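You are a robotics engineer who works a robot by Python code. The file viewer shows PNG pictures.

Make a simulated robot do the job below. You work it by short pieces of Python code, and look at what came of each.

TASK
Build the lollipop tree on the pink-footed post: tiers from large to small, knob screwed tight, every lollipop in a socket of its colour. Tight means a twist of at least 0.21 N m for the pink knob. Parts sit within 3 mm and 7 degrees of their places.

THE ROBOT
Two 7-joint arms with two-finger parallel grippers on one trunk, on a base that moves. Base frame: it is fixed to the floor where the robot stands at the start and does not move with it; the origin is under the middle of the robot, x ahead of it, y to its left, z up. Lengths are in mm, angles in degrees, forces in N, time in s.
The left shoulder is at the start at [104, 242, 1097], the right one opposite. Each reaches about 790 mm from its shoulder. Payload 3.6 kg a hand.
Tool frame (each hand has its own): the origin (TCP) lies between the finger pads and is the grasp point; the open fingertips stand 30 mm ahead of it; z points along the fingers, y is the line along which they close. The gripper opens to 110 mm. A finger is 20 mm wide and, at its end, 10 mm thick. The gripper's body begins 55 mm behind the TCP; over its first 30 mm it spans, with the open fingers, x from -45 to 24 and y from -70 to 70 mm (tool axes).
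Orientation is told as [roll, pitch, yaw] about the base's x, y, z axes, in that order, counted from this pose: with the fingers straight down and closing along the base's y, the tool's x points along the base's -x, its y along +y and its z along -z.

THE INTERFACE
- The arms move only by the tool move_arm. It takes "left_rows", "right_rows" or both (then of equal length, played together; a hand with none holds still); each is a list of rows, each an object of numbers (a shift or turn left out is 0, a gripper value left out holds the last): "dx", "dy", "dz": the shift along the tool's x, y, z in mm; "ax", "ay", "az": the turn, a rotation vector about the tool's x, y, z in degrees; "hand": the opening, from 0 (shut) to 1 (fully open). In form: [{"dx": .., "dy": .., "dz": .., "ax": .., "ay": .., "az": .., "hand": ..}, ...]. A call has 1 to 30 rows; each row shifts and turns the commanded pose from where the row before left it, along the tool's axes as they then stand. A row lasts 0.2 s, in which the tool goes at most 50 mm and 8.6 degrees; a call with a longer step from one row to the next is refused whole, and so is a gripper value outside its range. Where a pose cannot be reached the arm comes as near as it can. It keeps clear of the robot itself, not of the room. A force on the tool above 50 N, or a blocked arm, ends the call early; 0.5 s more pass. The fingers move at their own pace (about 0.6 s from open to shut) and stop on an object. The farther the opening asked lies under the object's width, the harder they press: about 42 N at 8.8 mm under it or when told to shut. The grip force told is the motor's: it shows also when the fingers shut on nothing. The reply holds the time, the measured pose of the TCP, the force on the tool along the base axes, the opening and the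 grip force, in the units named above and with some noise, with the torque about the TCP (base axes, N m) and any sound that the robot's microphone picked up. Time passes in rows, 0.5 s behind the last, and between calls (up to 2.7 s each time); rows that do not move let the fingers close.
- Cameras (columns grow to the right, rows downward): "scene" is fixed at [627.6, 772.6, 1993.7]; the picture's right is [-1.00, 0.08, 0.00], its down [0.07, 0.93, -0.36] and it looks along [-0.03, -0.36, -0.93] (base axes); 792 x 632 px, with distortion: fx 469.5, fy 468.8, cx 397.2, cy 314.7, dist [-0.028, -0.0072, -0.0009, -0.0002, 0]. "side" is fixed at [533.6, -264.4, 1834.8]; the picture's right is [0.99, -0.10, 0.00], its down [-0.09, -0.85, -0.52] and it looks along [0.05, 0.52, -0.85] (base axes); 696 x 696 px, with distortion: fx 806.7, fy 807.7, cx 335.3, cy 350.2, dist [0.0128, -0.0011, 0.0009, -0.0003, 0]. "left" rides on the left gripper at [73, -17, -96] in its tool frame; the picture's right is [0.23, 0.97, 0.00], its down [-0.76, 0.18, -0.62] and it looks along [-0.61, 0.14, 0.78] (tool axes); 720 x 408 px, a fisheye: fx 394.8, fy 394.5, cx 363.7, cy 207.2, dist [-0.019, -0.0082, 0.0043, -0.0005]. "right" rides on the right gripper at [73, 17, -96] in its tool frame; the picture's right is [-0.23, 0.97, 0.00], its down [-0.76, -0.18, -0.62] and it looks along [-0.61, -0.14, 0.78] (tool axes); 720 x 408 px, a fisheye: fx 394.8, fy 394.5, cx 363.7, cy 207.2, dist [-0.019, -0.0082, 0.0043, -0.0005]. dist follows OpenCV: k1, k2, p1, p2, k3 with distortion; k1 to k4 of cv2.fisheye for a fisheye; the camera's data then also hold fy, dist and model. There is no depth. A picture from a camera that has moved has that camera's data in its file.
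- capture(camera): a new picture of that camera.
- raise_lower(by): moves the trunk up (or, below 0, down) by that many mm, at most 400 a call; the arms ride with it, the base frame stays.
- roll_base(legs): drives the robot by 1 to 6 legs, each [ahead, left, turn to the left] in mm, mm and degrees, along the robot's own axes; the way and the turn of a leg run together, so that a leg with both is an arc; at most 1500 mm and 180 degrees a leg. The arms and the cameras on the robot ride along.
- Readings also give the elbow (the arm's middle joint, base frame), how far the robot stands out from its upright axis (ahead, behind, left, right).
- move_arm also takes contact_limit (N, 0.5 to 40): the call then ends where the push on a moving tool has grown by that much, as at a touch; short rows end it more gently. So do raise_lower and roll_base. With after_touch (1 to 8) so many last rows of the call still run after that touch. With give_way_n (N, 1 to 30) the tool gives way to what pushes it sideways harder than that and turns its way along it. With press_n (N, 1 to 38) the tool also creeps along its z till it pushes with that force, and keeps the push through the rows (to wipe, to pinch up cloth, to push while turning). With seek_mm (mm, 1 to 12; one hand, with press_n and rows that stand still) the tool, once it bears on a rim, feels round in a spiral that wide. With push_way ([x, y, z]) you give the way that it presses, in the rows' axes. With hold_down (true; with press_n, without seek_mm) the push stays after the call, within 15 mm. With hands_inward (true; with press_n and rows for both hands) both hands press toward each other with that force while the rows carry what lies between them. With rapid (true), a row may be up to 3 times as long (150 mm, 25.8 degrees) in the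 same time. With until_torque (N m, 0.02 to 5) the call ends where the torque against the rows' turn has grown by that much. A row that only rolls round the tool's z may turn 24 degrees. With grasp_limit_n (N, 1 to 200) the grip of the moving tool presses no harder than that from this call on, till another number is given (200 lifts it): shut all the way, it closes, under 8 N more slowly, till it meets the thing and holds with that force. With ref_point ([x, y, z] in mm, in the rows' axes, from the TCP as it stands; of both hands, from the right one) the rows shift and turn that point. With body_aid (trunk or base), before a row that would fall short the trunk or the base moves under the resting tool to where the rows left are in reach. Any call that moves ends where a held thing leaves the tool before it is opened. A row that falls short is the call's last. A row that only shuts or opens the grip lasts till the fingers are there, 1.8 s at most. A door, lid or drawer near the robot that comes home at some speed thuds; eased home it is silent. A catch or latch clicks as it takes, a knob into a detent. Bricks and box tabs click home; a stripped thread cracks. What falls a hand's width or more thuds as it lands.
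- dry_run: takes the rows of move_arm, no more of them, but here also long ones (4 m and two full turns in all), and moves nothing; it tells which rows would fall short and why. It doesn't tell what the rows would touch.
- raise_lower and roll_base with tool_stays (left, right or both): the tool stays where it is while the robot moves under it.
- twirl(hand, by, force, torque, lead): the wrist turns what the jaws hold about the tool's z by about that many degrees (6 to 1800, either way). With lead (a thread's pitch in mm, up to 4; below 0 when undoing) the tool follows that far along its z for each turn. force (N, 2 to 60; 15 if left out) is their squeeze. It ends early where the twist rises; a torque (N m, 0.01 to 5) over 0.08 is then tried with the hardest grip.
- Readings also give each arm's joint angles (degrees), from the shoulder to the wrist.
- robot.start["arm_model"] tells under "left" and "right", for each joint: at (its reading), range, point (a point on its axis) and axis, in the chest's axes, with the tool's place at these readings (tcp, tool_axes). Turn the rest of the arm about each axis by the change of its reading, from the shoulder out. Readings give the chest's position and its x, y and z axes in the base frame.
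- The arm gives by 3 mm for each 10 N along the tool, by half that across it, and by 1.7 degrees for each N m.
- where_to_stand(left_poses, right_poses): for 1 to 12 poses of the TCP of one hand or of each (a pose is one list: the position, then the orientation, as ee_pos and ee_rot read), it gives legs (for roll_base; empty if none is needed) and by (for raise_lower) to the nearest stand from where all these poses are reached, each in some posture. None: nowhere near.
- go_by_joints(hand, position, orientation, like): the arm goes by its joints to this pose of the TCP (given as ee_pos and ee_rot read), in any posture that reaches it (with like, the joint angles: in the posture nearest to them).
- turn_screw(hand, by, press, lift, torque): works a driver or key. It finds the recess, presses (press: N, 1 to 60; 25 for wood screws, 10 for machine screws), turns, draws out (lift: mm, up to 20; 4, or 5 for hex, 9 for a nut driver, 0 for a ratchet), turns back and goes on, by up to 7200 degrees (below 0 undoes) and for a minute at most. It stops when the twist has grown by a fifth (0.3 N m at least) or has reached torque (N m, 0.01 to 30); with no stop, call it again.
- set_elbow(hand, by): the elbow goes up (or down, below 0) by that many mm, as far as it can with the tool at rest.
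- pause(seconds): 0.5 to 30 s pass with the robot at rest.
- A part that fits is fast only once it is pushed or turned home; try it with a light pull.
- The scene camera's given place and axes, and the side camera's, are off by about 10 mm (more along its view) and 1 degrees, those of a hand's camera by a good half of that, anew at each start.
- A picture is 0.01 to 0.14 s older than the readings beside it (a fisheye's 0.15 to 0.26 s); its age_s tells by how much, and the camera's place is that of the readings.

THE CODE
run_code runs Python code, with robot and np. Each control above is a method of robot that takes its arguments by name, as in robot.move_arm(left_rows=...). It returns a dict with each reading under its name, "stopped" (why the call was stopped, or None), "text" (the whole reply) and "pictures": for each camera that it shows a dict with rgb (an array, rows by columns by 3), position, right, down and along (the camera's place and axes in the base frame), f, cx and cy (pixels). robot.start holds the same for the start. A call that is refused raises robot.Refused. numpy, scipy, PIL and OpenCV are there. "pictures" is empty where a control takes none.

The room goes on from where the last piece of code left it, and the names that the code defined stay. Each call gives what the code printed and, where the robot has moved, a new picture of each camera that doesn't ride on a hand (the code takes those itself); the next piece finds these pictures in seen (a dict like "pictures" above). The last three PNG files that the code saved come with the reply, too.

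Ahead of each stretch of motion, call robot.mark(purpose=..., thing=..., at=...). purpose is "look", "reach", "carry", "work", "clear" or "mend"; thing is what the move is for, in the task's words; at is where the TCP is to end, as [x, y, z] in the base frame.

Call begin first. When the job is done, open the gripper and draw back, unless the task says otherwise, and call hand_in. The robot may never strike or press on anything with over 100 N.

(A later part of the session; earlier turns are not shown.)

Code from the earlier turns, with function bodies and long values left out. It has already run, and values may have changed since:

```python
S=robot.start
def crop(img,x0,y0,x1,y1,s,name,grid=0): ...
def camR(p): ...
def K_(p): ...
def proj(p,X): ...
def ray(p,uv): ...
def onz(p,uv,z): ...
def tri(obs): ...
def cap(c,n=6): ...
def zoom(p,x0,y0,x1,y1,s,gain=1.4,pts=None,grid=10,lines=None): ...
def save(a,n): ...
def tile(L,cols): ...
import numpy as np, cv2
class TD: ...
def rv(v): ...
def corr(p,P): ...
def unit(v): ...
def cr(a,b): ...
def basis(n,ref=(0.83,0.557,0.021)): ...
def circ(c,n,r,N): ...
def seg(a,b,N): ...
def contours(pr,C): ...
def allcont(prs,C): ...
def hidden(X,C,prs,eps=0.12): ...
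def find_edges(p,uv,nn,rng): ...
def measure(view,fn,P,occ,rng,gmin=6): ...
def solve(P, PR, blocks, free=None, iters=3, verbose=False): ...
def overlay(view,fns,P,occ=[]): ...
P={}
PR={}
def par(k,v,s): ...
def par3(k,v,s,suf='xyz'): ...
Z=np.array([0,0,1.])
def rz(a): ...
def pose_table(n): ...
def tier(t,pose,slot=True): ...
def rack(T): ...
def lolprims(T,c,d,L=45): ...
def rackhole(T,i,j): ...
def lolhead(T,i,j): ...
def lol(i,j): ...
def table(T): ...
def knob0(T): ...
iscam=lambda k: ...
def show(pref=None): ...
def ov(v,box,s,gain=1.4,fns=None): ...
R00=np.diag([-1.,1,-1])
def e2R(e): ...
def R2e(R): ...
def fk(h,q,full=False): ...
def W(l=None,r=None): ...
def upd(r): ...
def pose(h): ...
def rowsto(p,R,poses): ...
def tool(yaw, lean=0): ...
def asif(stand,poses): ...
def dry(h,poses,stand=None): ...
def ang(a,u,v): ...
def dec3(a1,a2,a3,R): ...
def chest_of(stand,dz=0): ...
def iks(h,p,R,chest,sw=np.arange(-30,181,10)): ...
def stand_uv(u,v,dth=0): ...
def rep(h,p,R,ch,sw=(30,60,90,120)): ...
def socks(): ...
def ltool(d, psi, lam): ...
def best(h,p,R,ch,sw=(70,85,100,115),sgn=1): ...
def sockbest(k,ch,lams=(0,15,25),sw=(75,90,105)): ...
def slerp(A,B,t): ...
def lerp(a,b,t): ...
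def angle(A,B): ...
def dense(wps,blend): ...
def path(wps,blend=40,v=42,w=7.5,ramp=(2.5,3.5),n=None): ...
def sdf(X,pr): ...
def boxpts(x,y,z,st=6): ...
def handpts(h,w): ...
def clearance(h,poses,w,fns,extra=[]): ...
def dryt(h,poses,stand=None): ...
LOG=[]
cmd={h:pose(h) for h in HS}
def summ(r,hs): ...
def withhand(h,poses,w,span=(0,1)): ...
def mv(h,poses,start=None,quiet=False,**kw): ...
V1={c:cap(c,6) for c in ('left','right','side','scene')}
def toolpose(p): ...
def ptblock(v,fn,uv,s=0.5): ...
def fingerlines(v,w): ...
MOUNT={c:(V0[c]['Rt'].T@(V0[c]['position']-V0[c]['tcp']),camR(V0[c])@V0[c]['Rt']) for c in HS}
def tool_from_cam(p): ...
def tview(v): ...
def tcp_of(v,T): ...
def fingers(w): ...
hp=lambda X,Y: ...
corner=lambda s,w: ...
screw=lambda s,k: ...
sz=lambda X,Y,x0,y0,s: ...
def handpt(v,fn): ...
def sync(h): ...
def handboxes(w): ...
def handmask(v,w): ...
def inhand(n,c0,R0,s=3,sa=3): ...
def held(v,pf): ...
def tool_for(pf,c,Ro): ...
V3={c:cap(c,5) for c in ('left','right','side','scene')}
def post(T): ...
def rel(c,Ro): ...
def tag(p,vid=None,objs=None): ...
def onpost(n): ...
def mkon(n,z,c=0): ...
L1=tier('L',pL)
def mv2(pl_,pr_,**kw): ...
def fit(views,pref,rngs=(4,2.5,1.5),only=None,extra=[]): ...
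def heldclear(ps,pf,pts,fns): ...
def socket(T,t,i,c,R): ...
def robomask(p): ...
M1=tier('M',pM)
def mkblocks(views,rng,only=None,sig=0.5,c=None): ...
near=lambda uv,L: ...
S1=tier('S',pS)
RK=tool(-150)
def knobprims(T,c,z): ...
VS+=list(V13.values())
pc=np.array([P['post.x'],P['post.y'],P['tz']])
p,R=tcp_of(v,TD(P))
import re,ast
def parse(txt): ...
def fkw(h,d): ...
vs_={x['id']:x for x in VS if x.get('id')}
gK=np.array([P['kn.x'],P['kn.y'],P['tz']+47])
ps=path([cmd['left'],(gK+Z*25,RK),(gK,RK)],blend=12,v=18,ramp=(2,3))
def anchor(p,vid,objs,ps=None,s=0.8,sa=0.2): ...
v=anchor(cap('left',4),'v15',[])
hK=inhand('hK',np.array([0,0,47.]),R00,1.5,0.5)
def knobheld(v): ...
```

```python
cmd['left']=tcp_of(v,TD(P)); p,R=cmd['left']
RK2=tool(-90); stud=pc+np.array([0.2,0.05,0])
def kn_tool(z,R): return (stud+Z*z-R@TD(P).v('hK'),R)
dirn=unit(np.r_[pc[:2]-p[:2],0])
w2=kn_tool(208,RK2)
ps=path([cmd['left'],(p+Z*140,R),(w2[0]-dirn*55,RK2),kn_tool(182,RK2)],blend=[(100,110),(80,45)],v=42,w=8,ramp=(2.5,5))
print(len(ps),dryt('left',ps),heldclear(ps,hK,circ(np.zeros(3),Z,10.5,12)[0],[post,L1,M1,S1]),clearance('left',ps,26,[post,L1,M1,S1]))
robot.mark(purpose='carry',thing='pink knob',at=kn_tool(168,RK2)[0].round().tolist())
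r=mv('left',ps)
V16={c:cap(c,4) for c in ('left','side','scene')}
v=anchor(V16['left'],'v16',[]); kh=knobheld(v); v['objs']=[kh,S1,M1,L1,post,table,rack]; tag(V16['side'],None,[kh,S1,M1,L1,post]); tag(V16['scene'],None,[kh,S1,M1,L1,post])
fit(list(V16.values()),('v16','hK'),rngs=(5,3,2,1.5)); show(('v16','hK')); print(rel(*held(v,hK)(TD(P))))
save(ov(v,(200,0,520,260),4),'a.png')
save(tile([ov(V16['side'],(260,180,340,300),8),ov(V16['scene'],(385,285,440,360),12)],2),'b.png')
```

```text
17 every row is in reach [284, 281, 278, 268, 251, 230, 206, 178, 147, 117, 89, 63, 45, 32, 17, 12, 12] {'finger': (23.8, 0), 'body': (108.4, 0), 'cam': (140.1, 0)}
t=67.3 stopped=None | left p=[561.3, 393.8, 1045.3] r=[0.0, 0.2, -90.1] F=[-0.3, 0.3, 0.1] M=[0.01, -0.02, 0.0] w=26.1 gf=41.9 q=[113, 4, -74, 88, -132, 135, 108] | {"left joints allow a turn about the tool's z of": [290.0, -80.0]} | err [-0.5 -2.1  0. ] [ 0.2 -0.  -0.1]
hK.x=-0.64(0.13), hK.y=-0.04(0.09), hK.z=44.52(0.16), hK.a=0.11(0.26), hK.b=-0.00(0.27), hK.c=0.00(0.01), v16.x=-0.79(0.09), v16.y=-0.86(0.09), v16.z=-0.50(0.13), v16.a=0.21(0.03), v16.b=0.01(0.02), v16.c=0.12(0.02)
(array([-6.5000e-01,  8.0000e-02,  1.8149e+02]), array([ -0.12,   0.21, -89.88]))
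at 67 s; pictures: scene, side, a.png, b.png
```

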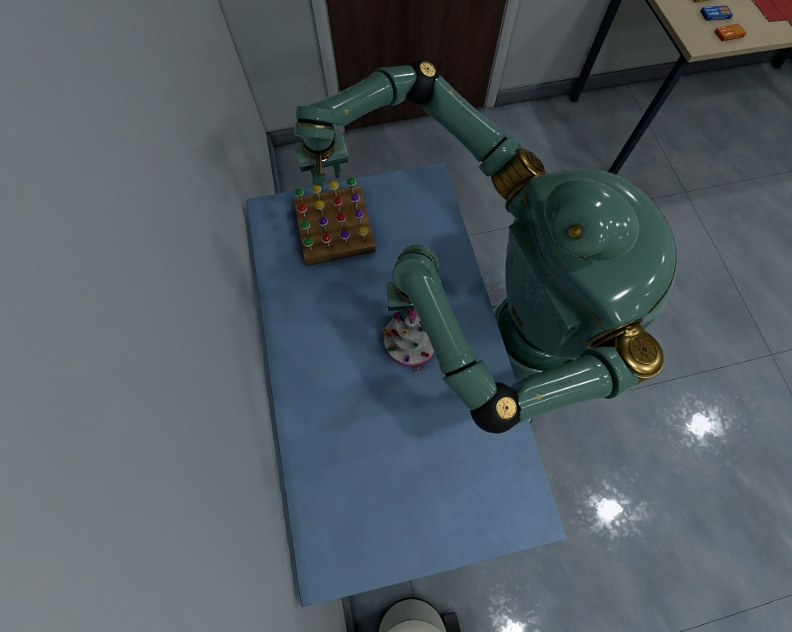

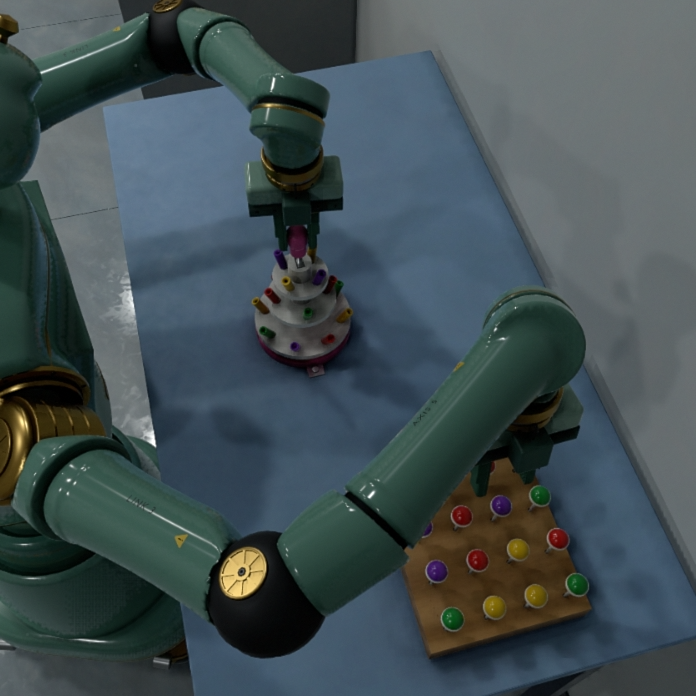

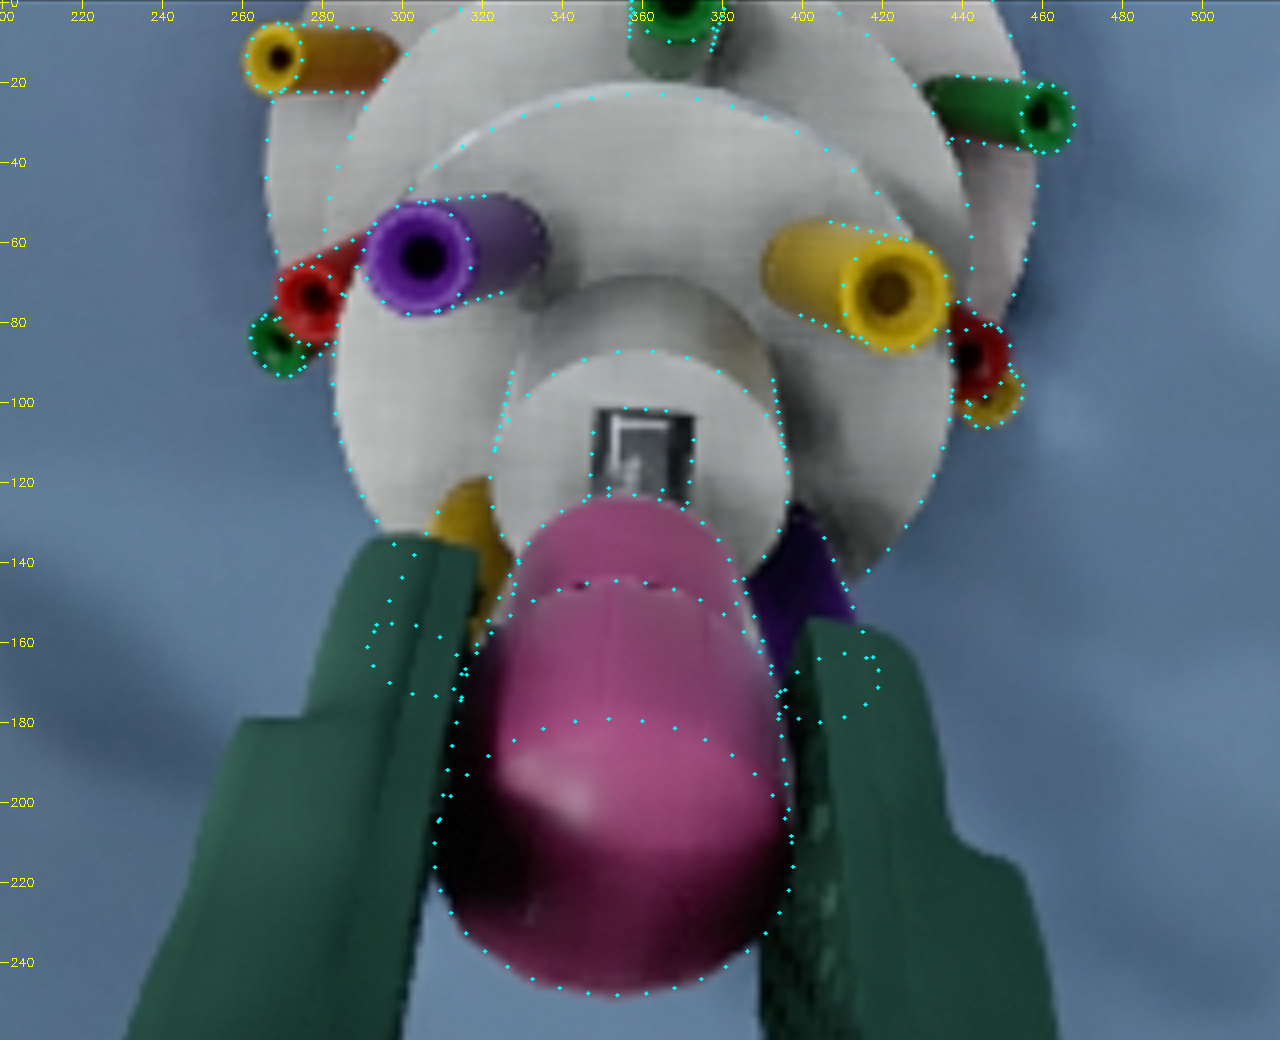

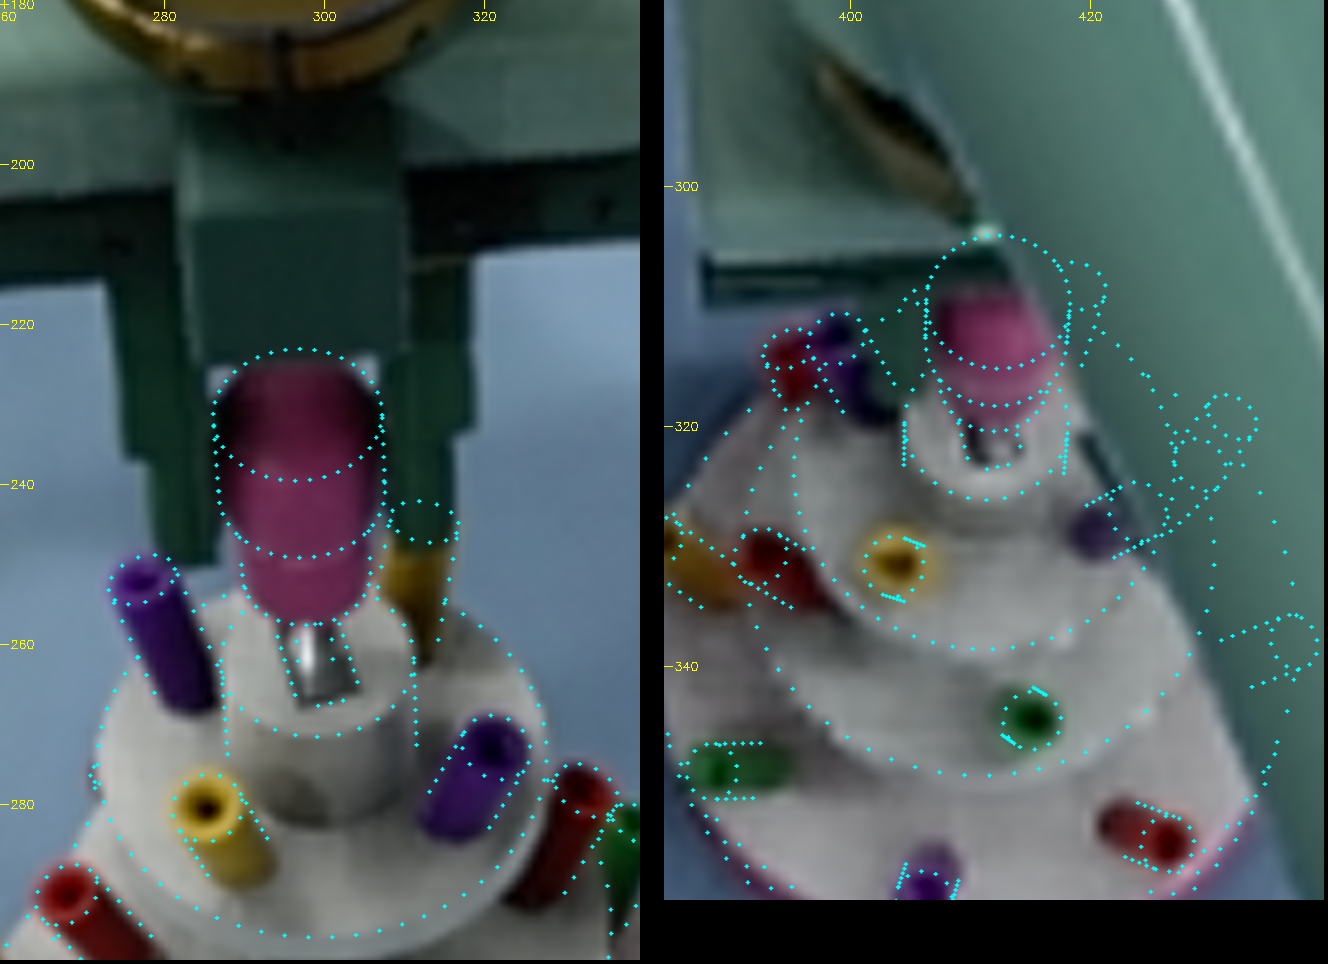

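```python
VS+=list(V16.values())
cmd['left']=tcp_of(v,TD(P))
zs=[178.5,176]+list(np.arange(174.5,156,-1.5))
ps=[kn_tool(z,RK2) for z in zs]
r=mv('left',ps,contact_limit=5)
def lookK(vid,ps=None):
    V={c:cap(c,3) for c in ('left','side')}
    v=anchor(V['left'],vid,[],ps=ps or tool_from_cam(V['left']),s=1.5); kh=knobheld(v); v['objs']=[kh,S1,M1,L1,post,table,rack]; tag(V['side'],None,[kh,S1,M1,L1,post])
    fit([v],(vid,),rngs=(7,5,3),only=[S1,M1,L1,table,rack])
    fit(list(V.values()),(vid,'hK'),rngs=(4,2,1.5)); show((vid,'hK')); print(rel(*held(v,hK)(TD(P))), 'tcp',(tcp_of(v,TD(P))[0]-pc).round(2))
    save(tile([ov(v,(240,20,480,280),3.5),ov(V['side'],(260,200,340,300),9)],2),'a.png'); return V
V17=lookK('v17')
```

```text
t=70.8 stopped=stopped in row 15 (left hand): the force on the tool changed by as much as was asked; the commanded pose now lies on the row's line, as far along as the tool got | left p=[561.9, 395.1, 1025.9] r=[-0.2, 0.2, -90.2] F=[-2.1, 0.5, 1.9] M=[0.04, 0.13, -0.02] w=26.0 gf=42.1 q=[110, 4, -75, 89, -133, 134, 110] | {"left joints allow a turn about the tool's z of": [290.0, -80.0], 'stopped in row 15 (left hand)': "the force on the tool changed by as much as was asked; the commanded pose now lies on the row's line, as far along as the tool got"} | err [-0.1 -0.5  6.4] [ 0.2  0.2 -0.2]
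hK.x=-0.48(0.14), hK.y=0.09(0.10), hK.z=44.60(0.18), hK.a=-0.04(0.26), hK.b=0.32(0.29), hK.c=-0.00(0.01), v17.x=-0.81(0.09), v17.y=0.42(0.09), v17.z=-0.57(0.13), v17.a=0.09(0.03), v17.b=-0.10(0.03), v17.c=0.12(0.02)
(array([  0.17,   0.88, 161.86]), array([-8.000e-02,  6.100e-01, -8.991e+01])) tcp [1.7000e-01 1.1400e+00 2.0646e+02]
at 71 s; pictures: scene, side, a.png
```

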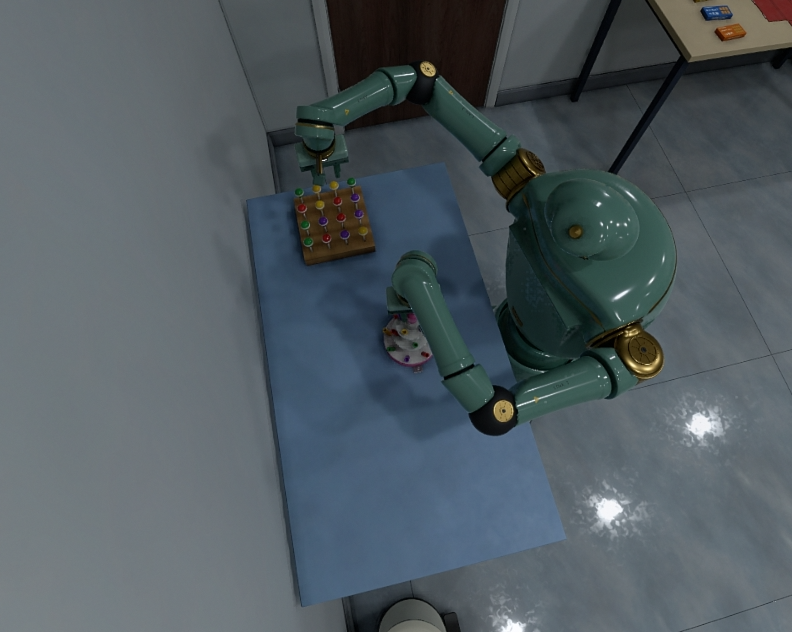

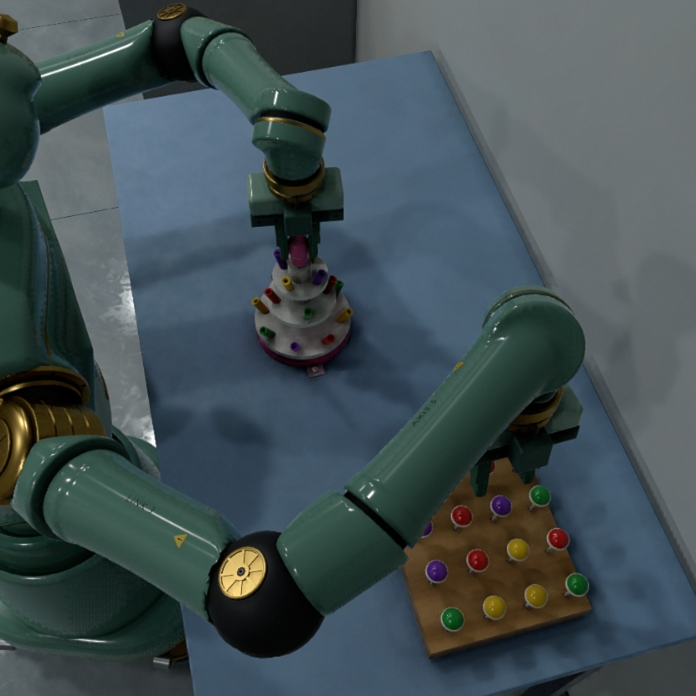

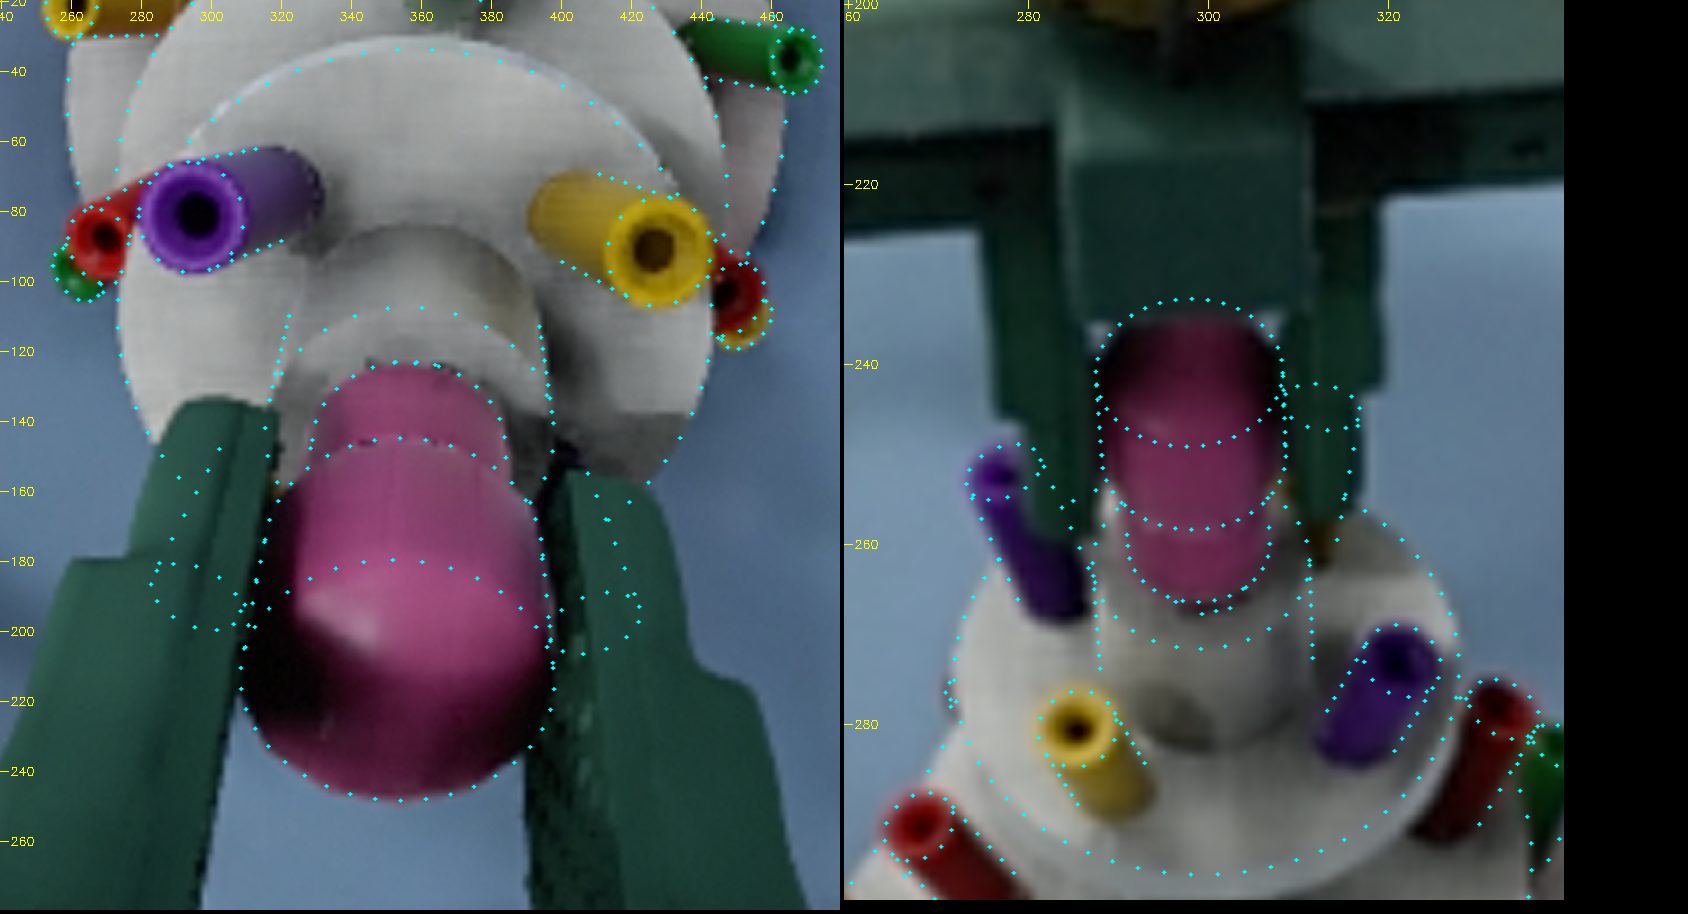

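```python
robot.mark(purpose='work',thing='pink knob',at=(pc+Z*203).round().tolist())
rows=[dict(az=a) for a in [8,16]+[22]*10+[16,8]]
r=robot.move_arm(left_rows=rows,press_n=5,until_torque=0.25,ref_point=[-0.8,0,0]); upd(r); print(summ(r,['left']))
V18=lookK('v18')
```

```text
t=74.0 stopped=None | left p=[561.7, 394.0, 1025.2] r=[0.0, 0.0, 1.7] F=[-1.8, 3.1, 4.2] M=[0.01, 0.02, 0.01] w=26.0 gf=41.7 q=[128, 5, -97, 89, -98, 104, -147] | {"left joints allow a turn about the tool's z of": [20.0, -350.0]}
hK.x=-0.59(0.16), hK.y=-0.18(0.11), hK.z=44.22(0.25), hK.a=0.05(0.24), hK.b=-0.45(0.29), hK.c=-0.00(0.01), v18.x=0.26(0.10), v18.y=-3.03(0.08), v18.z=-0.26(0.12), v18.a=0.05(0.02), v18.b=-0.14(0.03), v18.c=2.52(0.02)
(array([ -0.27,   0.41, 161.3 ]), array([ 0.  , -0.4 ,  4.11])) tcp [ -0.83   0.51 205.52]
at 74 s; pictures: scene, side, a.png
```

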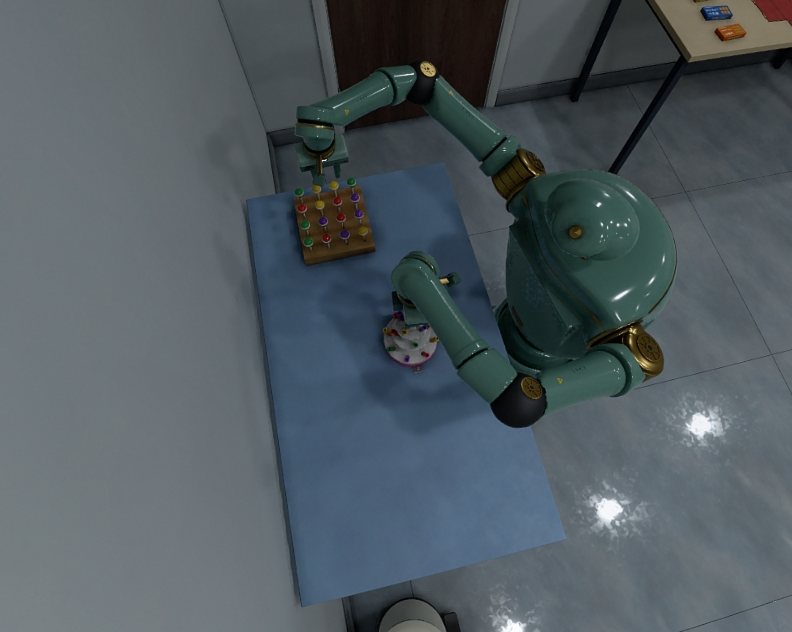

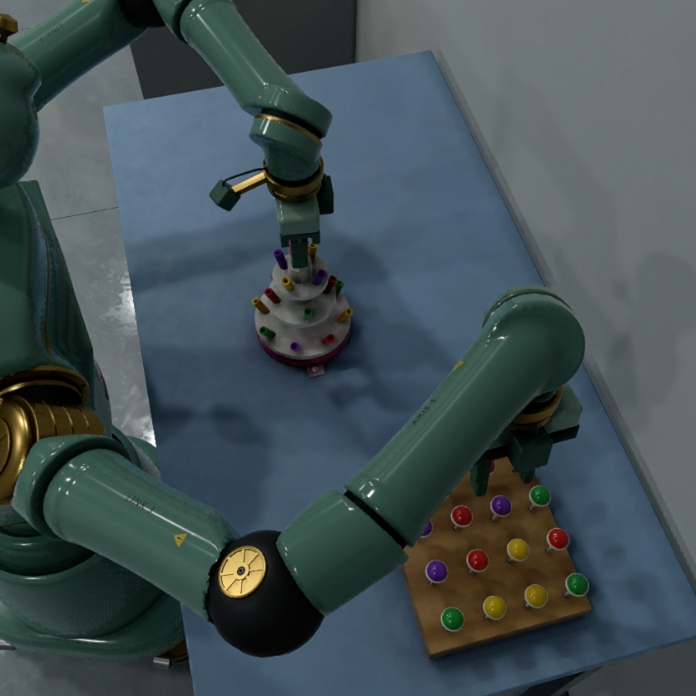

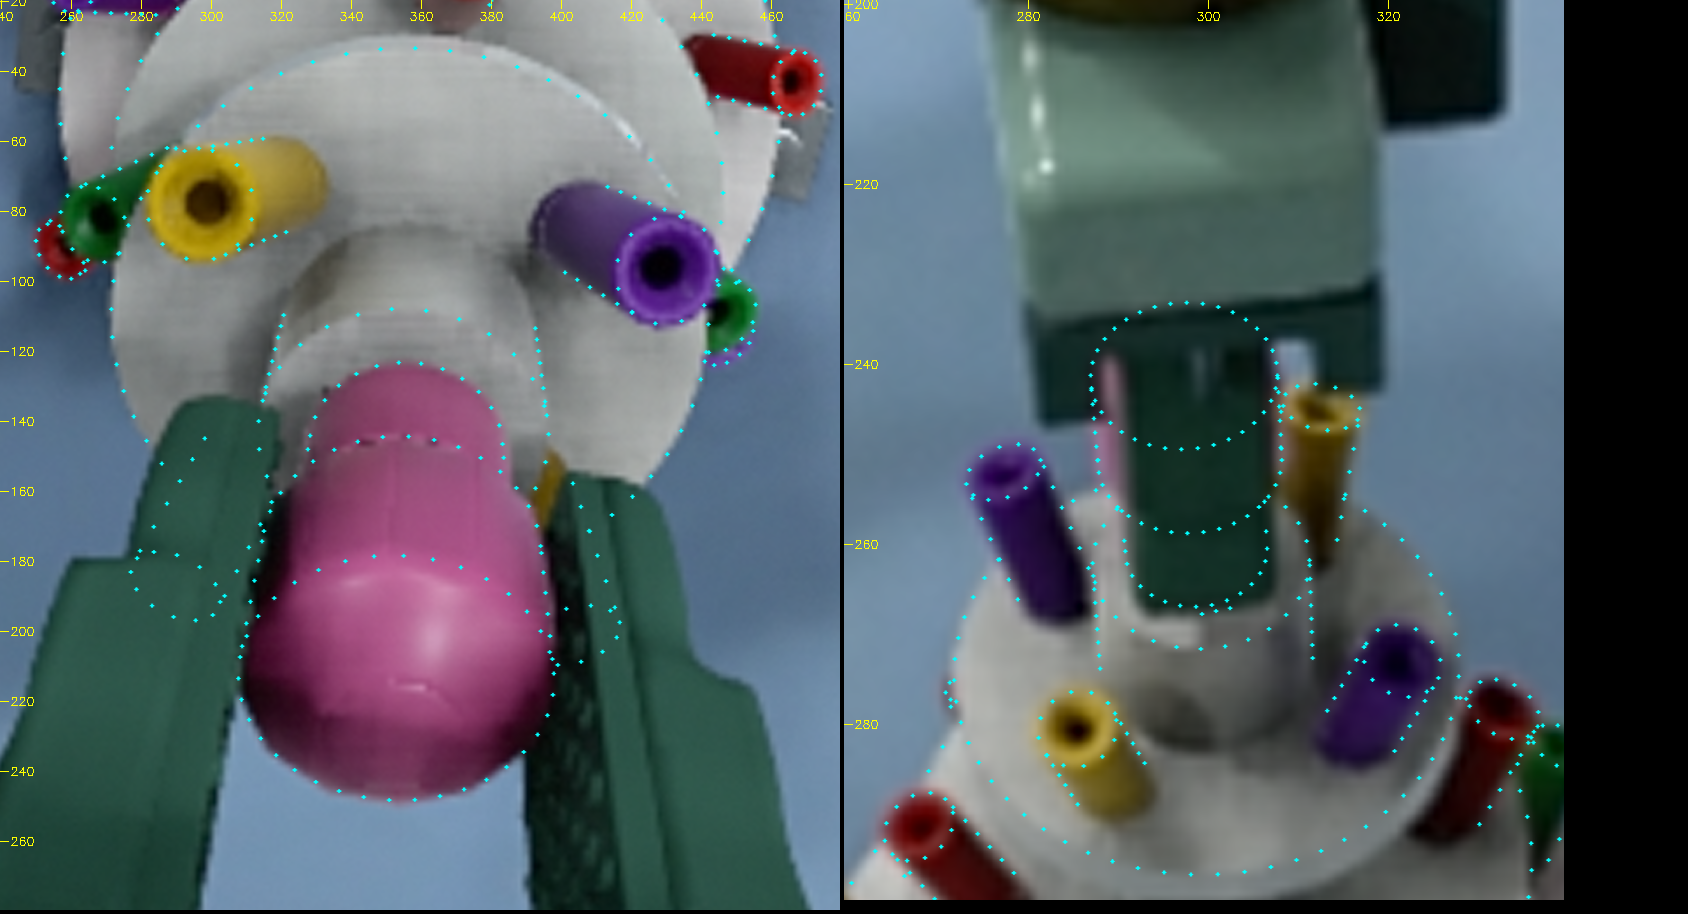

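```python
r=robot.twirl(hand='left',by=1500,force=18,torque=0.28,lead=1.0); upd(r); print(r['text'])
```

```text
t: 139.3
left_ee_pos: [560.9, 394.2, 1021.5]
left_ee_rot: [0.1, 0.2, 1.2]
left_wrist_force: [1.0, -0.1, -0.3]
left_mean force: [0.17, 0.11, -0.22]
left_moment: [-0.02, -0.01, 0.02]
left_gripper_width: 41.5
left_grasp_force: 0.1
left_joint angles: [131.6, 4.7, -101.3, 89.6, -92.1, 99.4, -146.8]
left_elbow: [410.6, 635.9, 1240.2]
right_ee_pos: [741.6, 36.0, 1085.4]
right_ee_rot: [-0.2, -9.9, -79.8]
right_wrist_force: [-1.0, -1.0, 0.6]
right_mean force: [-0.18, -0.05, -0.04]
right_moment: [-0.04, -0.02, 0.04]
right_gripper_width: 40.0
right_grasp_force: 0.0
right_joint angles: [143.8, 57.4, -115.5, 83.9, -129.8, 135.4, -111.6]
right_elbow: [508.0, -95.1, 1209.0]
trunk travel left (down, up): [-213.0, 550.0]
robot x, y, heading: [112.7, 293.1, 17.8]
stands out: [583.0, 327.0, 305.0, 561.0]
chest position: [194.9, 320.3, 1099.9]
chest axes: [[0.926, 0.2938, -0.2371], [-0.3023, 0.9532, 0.0002], [0.2261, 0.0715, 0.9715]]
fingers rolled: 1080.0
strokes: 7
at 139 s; pictures: scene, side
```

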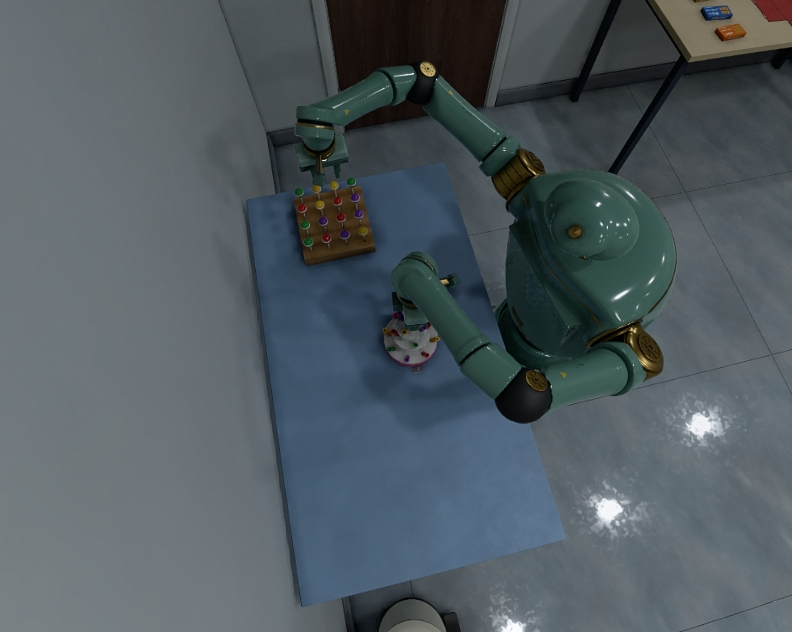

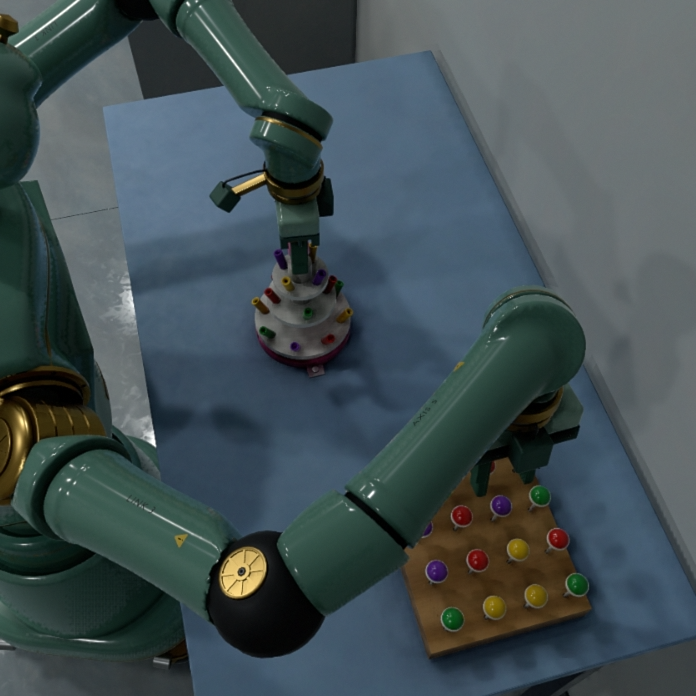

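```python
print({k:x for k,x in r.items() if k not in S and k!='pictures'},r['stopped'])
par('K1.z',159,3); par('K1.x',0.1,0.3); par('K1.y',0.2,0.3)
def K1(T): return knobprims(T,np.array([T['post.x']+T['K1.x'],T['post.y']+T['K1.y'],T['tz']+T['K1.z']]),Z)
def lookK2(vid):
    V={c:cap(c,3) for c in ('left','side')}
    v=anchor(V['left'],vid,[K1,S1,M1,L1,post,table,rack],ps=tool_from_cam(V['left']),s=1.5,sa=0.3); tag(V['side'],None,[K1,S1,M1,L1,post])
    fit([v],(vid,),rngs=(7,5,3),only=[S1,M1,L1,table,rack])
    fit([v],(vid,'K1'),rngs=(5,3,1.5)); show((vid,'K1')); print('tcp',(tcp_of(v,TD(P))[0]-pc).round(2),'hub top',P['S1.z']+P['S.H'])
    save(tile([ov(v,(240,20,480,280),3.5),zoom(v,300,90,410,220,7)],2),'a.png'); return V
V19=lookK2('v19')
```

```text
{'left_mean force': [0.17, 0.11, -0.22], 'right_mean force': [-0.18, -0.05, -0.04], 'fingers rolled': 1080.0, 'strokes': 7} None
K1.z=158.31(0.20), K1.x=-0.43(0.15), K1.y=0.39(0.06), v19.x=-0.58(0.09), v19.y=-0.71(0.08), v19.z=-0.81(0.12), v19.a=0.05(0.02), v19.b=-0.03(0.03), v19.c=0.11(0.02)
tcp [ -1.1    0.65 202.09] hub top 158.6709750478405
at 139 s; pictures: a.png
```

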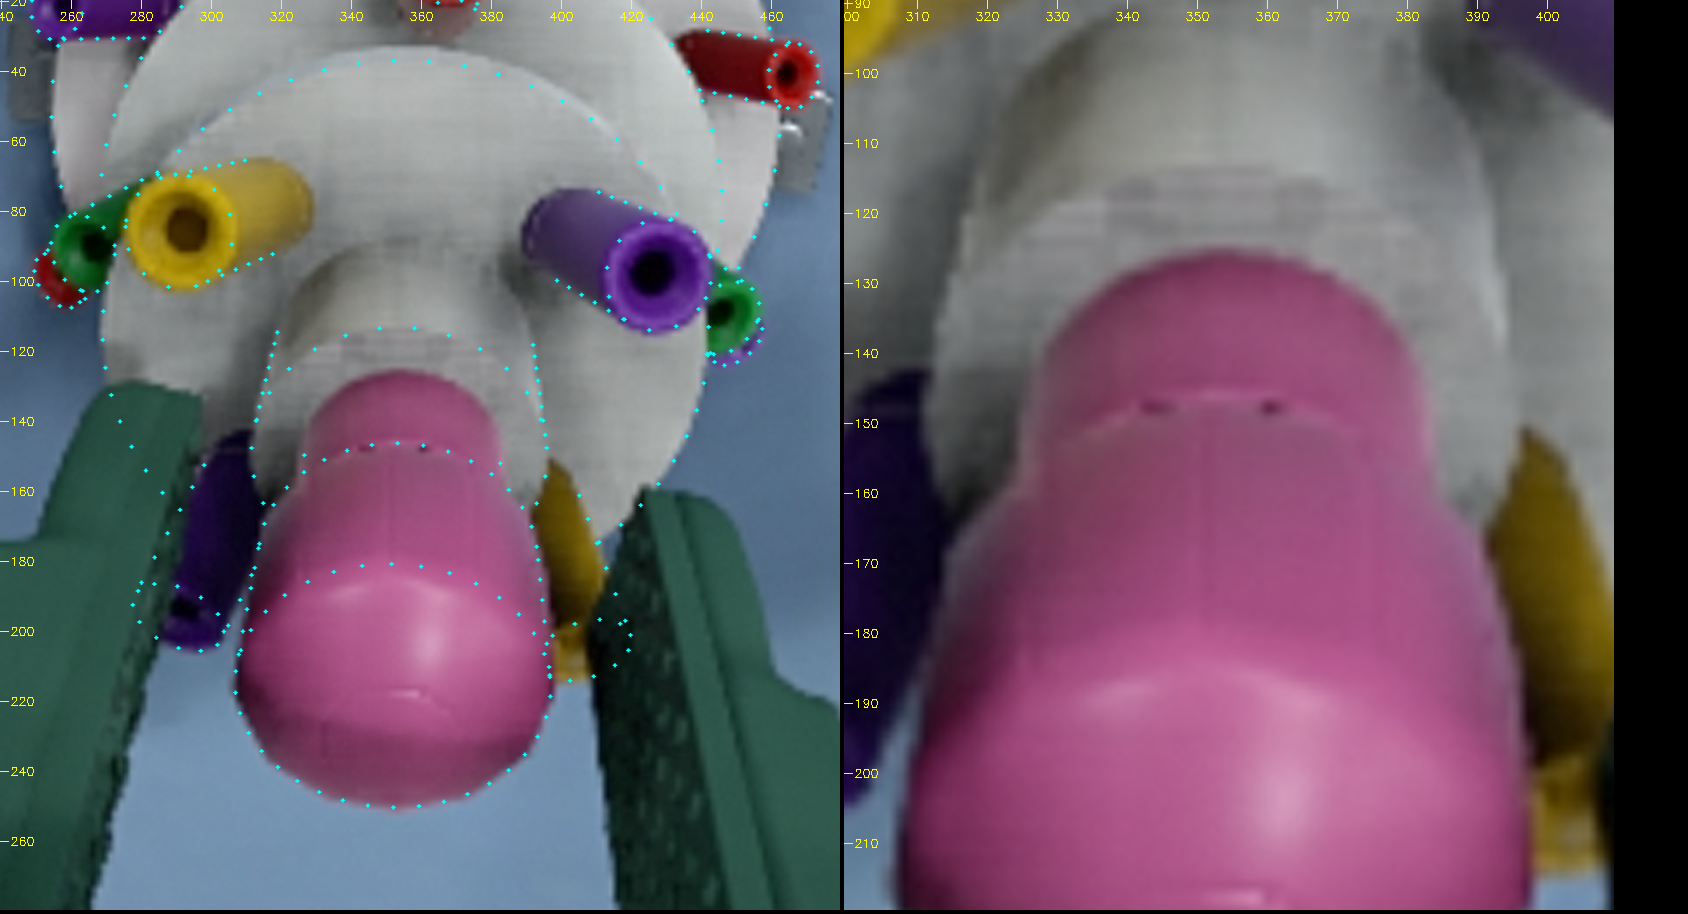

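```python
r=robot.twirl(hand='left',by=720,force=18,torque=0.28,lead=1.0); upd(r); print(summ(r,['left']))
V20=lookK2('v20')
```

```text
t=161.8 stopped=the twist at the wrist rose to the torque asked for | left p=[562.0, 394.4, 1022.4] r=[0.2, 0.2, 78.9] F=[-0.4, 0.4, -0.3] M=[-0.03, 0.01, -0.02] w=41.9 gf=0.1 q=[131, 5, -101, 90, -93, 100, -69] | {'left_mean force': [0.16, 0.0, -0.07], 'right_mean force': [-0.21, -0.07, 0.1], 'fingers rolled': 108.0, 'strokes': 3}
K1.z=158.27(0.22), K1.x=-0.24(0.06), K1.y=-0.03(0.17), v20.x=-0.08(0.10), v20.y=-0.34(0.12), v20.z=-0.48(0.13), v20.a=-0.07(0.04), v20.b=0.04(0.03), v20.c=0.33(0.04)
tcp [ -0.67   0.33 202.95] hub top 158.6709750478405
at 162 s; pictures: scene, side, a.png
```

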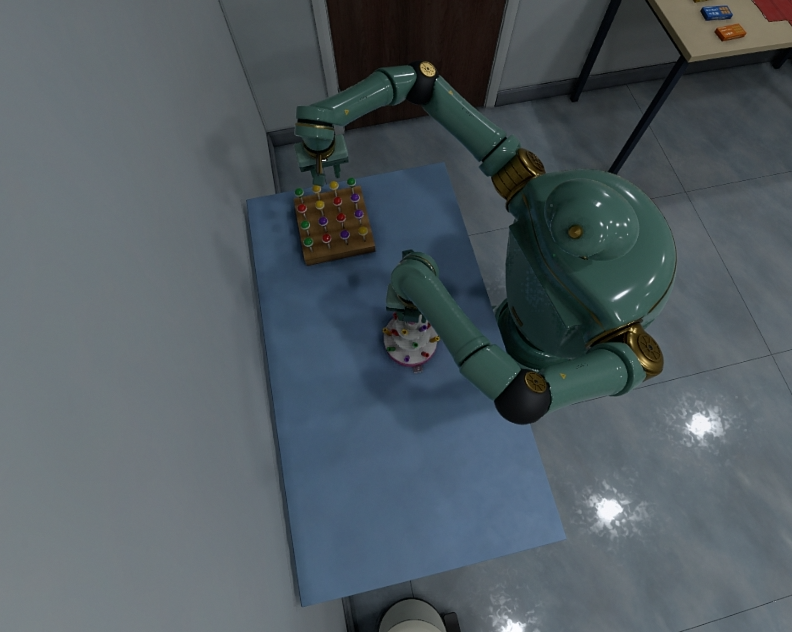

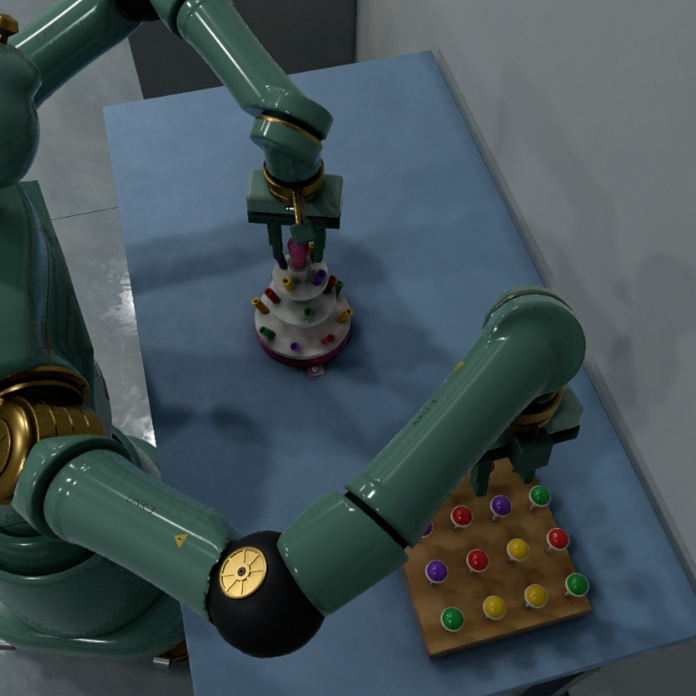

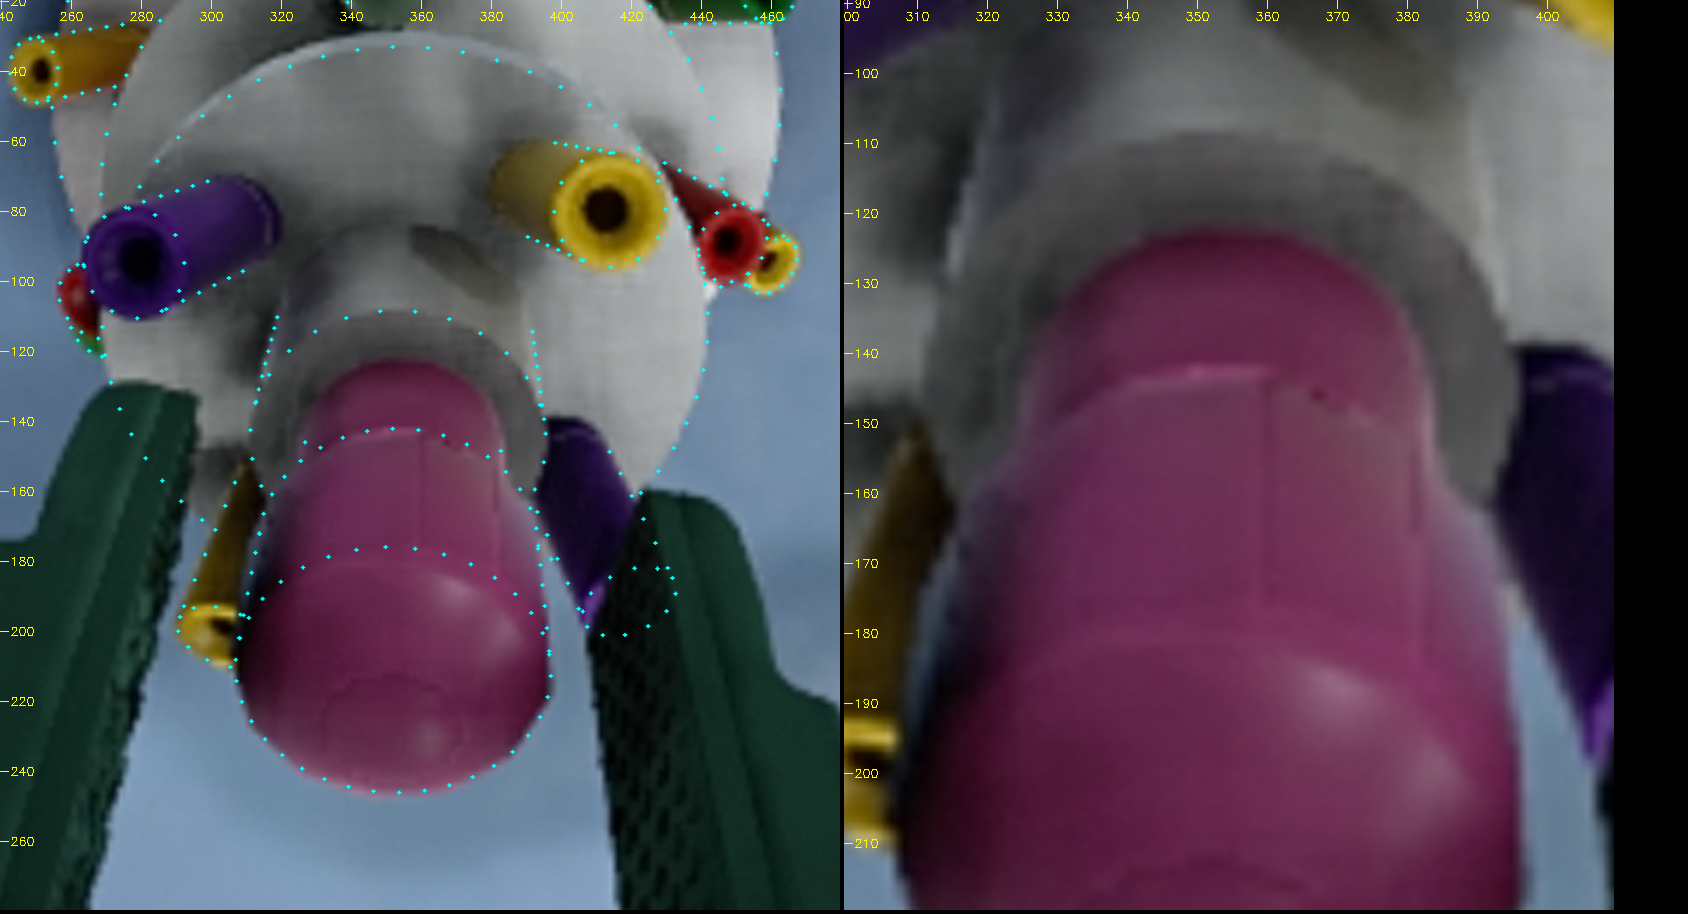

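```python
v1=V1['left']; v3=V3['left']
save(tile([zoom(v1,0,35,95,125,9,gain=1.5),ov(v1,(0,35,95,125),9,gain=1.5),zoom(v3,455,25,560,95,8,gain=1.5),ov(v3,(455,25,560,95),8,gain=1.5)],2),'b.png')
show(('lol','band','stick','rack','pitch')); print([(k,round(P[k],1)) for k in P if k[0]=='l' and k[1].isdigit()])
```

```text
rack.x=754.81(0.27), rack.y=30.44(0.25), rack.yaw=8.90(0.05), rack.a=100.22(0.09), rack.b=104.98(0.08), rack.h=33.76(0.10), pitch=50.07(0.16), pitch2=55.05(0.16), lol.z=84.15(0.10), lol.R=11.55(0.02), band.R=13.44(0.02), band.h=0.20(0.05), stick.r=1.97(0.03)
[('l00.x', np.float64(0.9)), ('l00.y', np.float64(-0.6)), ('l01.x', np.float64(0.9)), ('l01.y', np.float64(-0.7)), ('l02.x', np.float64(0.9)), ('l02.y', np.float64(-0.5)), ('l03.x', np.float64(0.9)), ('l03.y', np.float64(-0.6)), ('l10.x', np.float64(1.0)), ('l10.y', np.float64(-0.7)), ('l11.x', np.float64(0.8)), ('l11.y', np.float64(-0.5)), ('l12.x', np.float64(0.7)), ('l12.y', np.float64(-0.5)), ('l13.x', np.float64(0.8)), ('l13.y', np.float64(-0.7)), ('l20.x', np.float64(1.0)), ('l20.y', np.float64(-0.6)), ('l21.x', np.float64(1.1)), ('l21.y', np.float64(-0.8)), ('l22.x', np.float64(0.7)), ('l22.y', np.float64(-0.7)), ('l23.x', np.float64(0.8)), ('l23.y', np.float64(-0.8)), ('l30.x', np.float64(1.1)), ('l30.y', np.float64(-0.6)), ('l31.x', np.float64(1.0)), ('l31.y', np.float64(-0.6)), ('l32.x', np.float64(0.8)), ('l32.y', np.float64(-0.9)), ('l33.x', np.float64(0.8)), ('l33.y', np.float64(-0.6))]
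at 162 s; pictures: b.png
```

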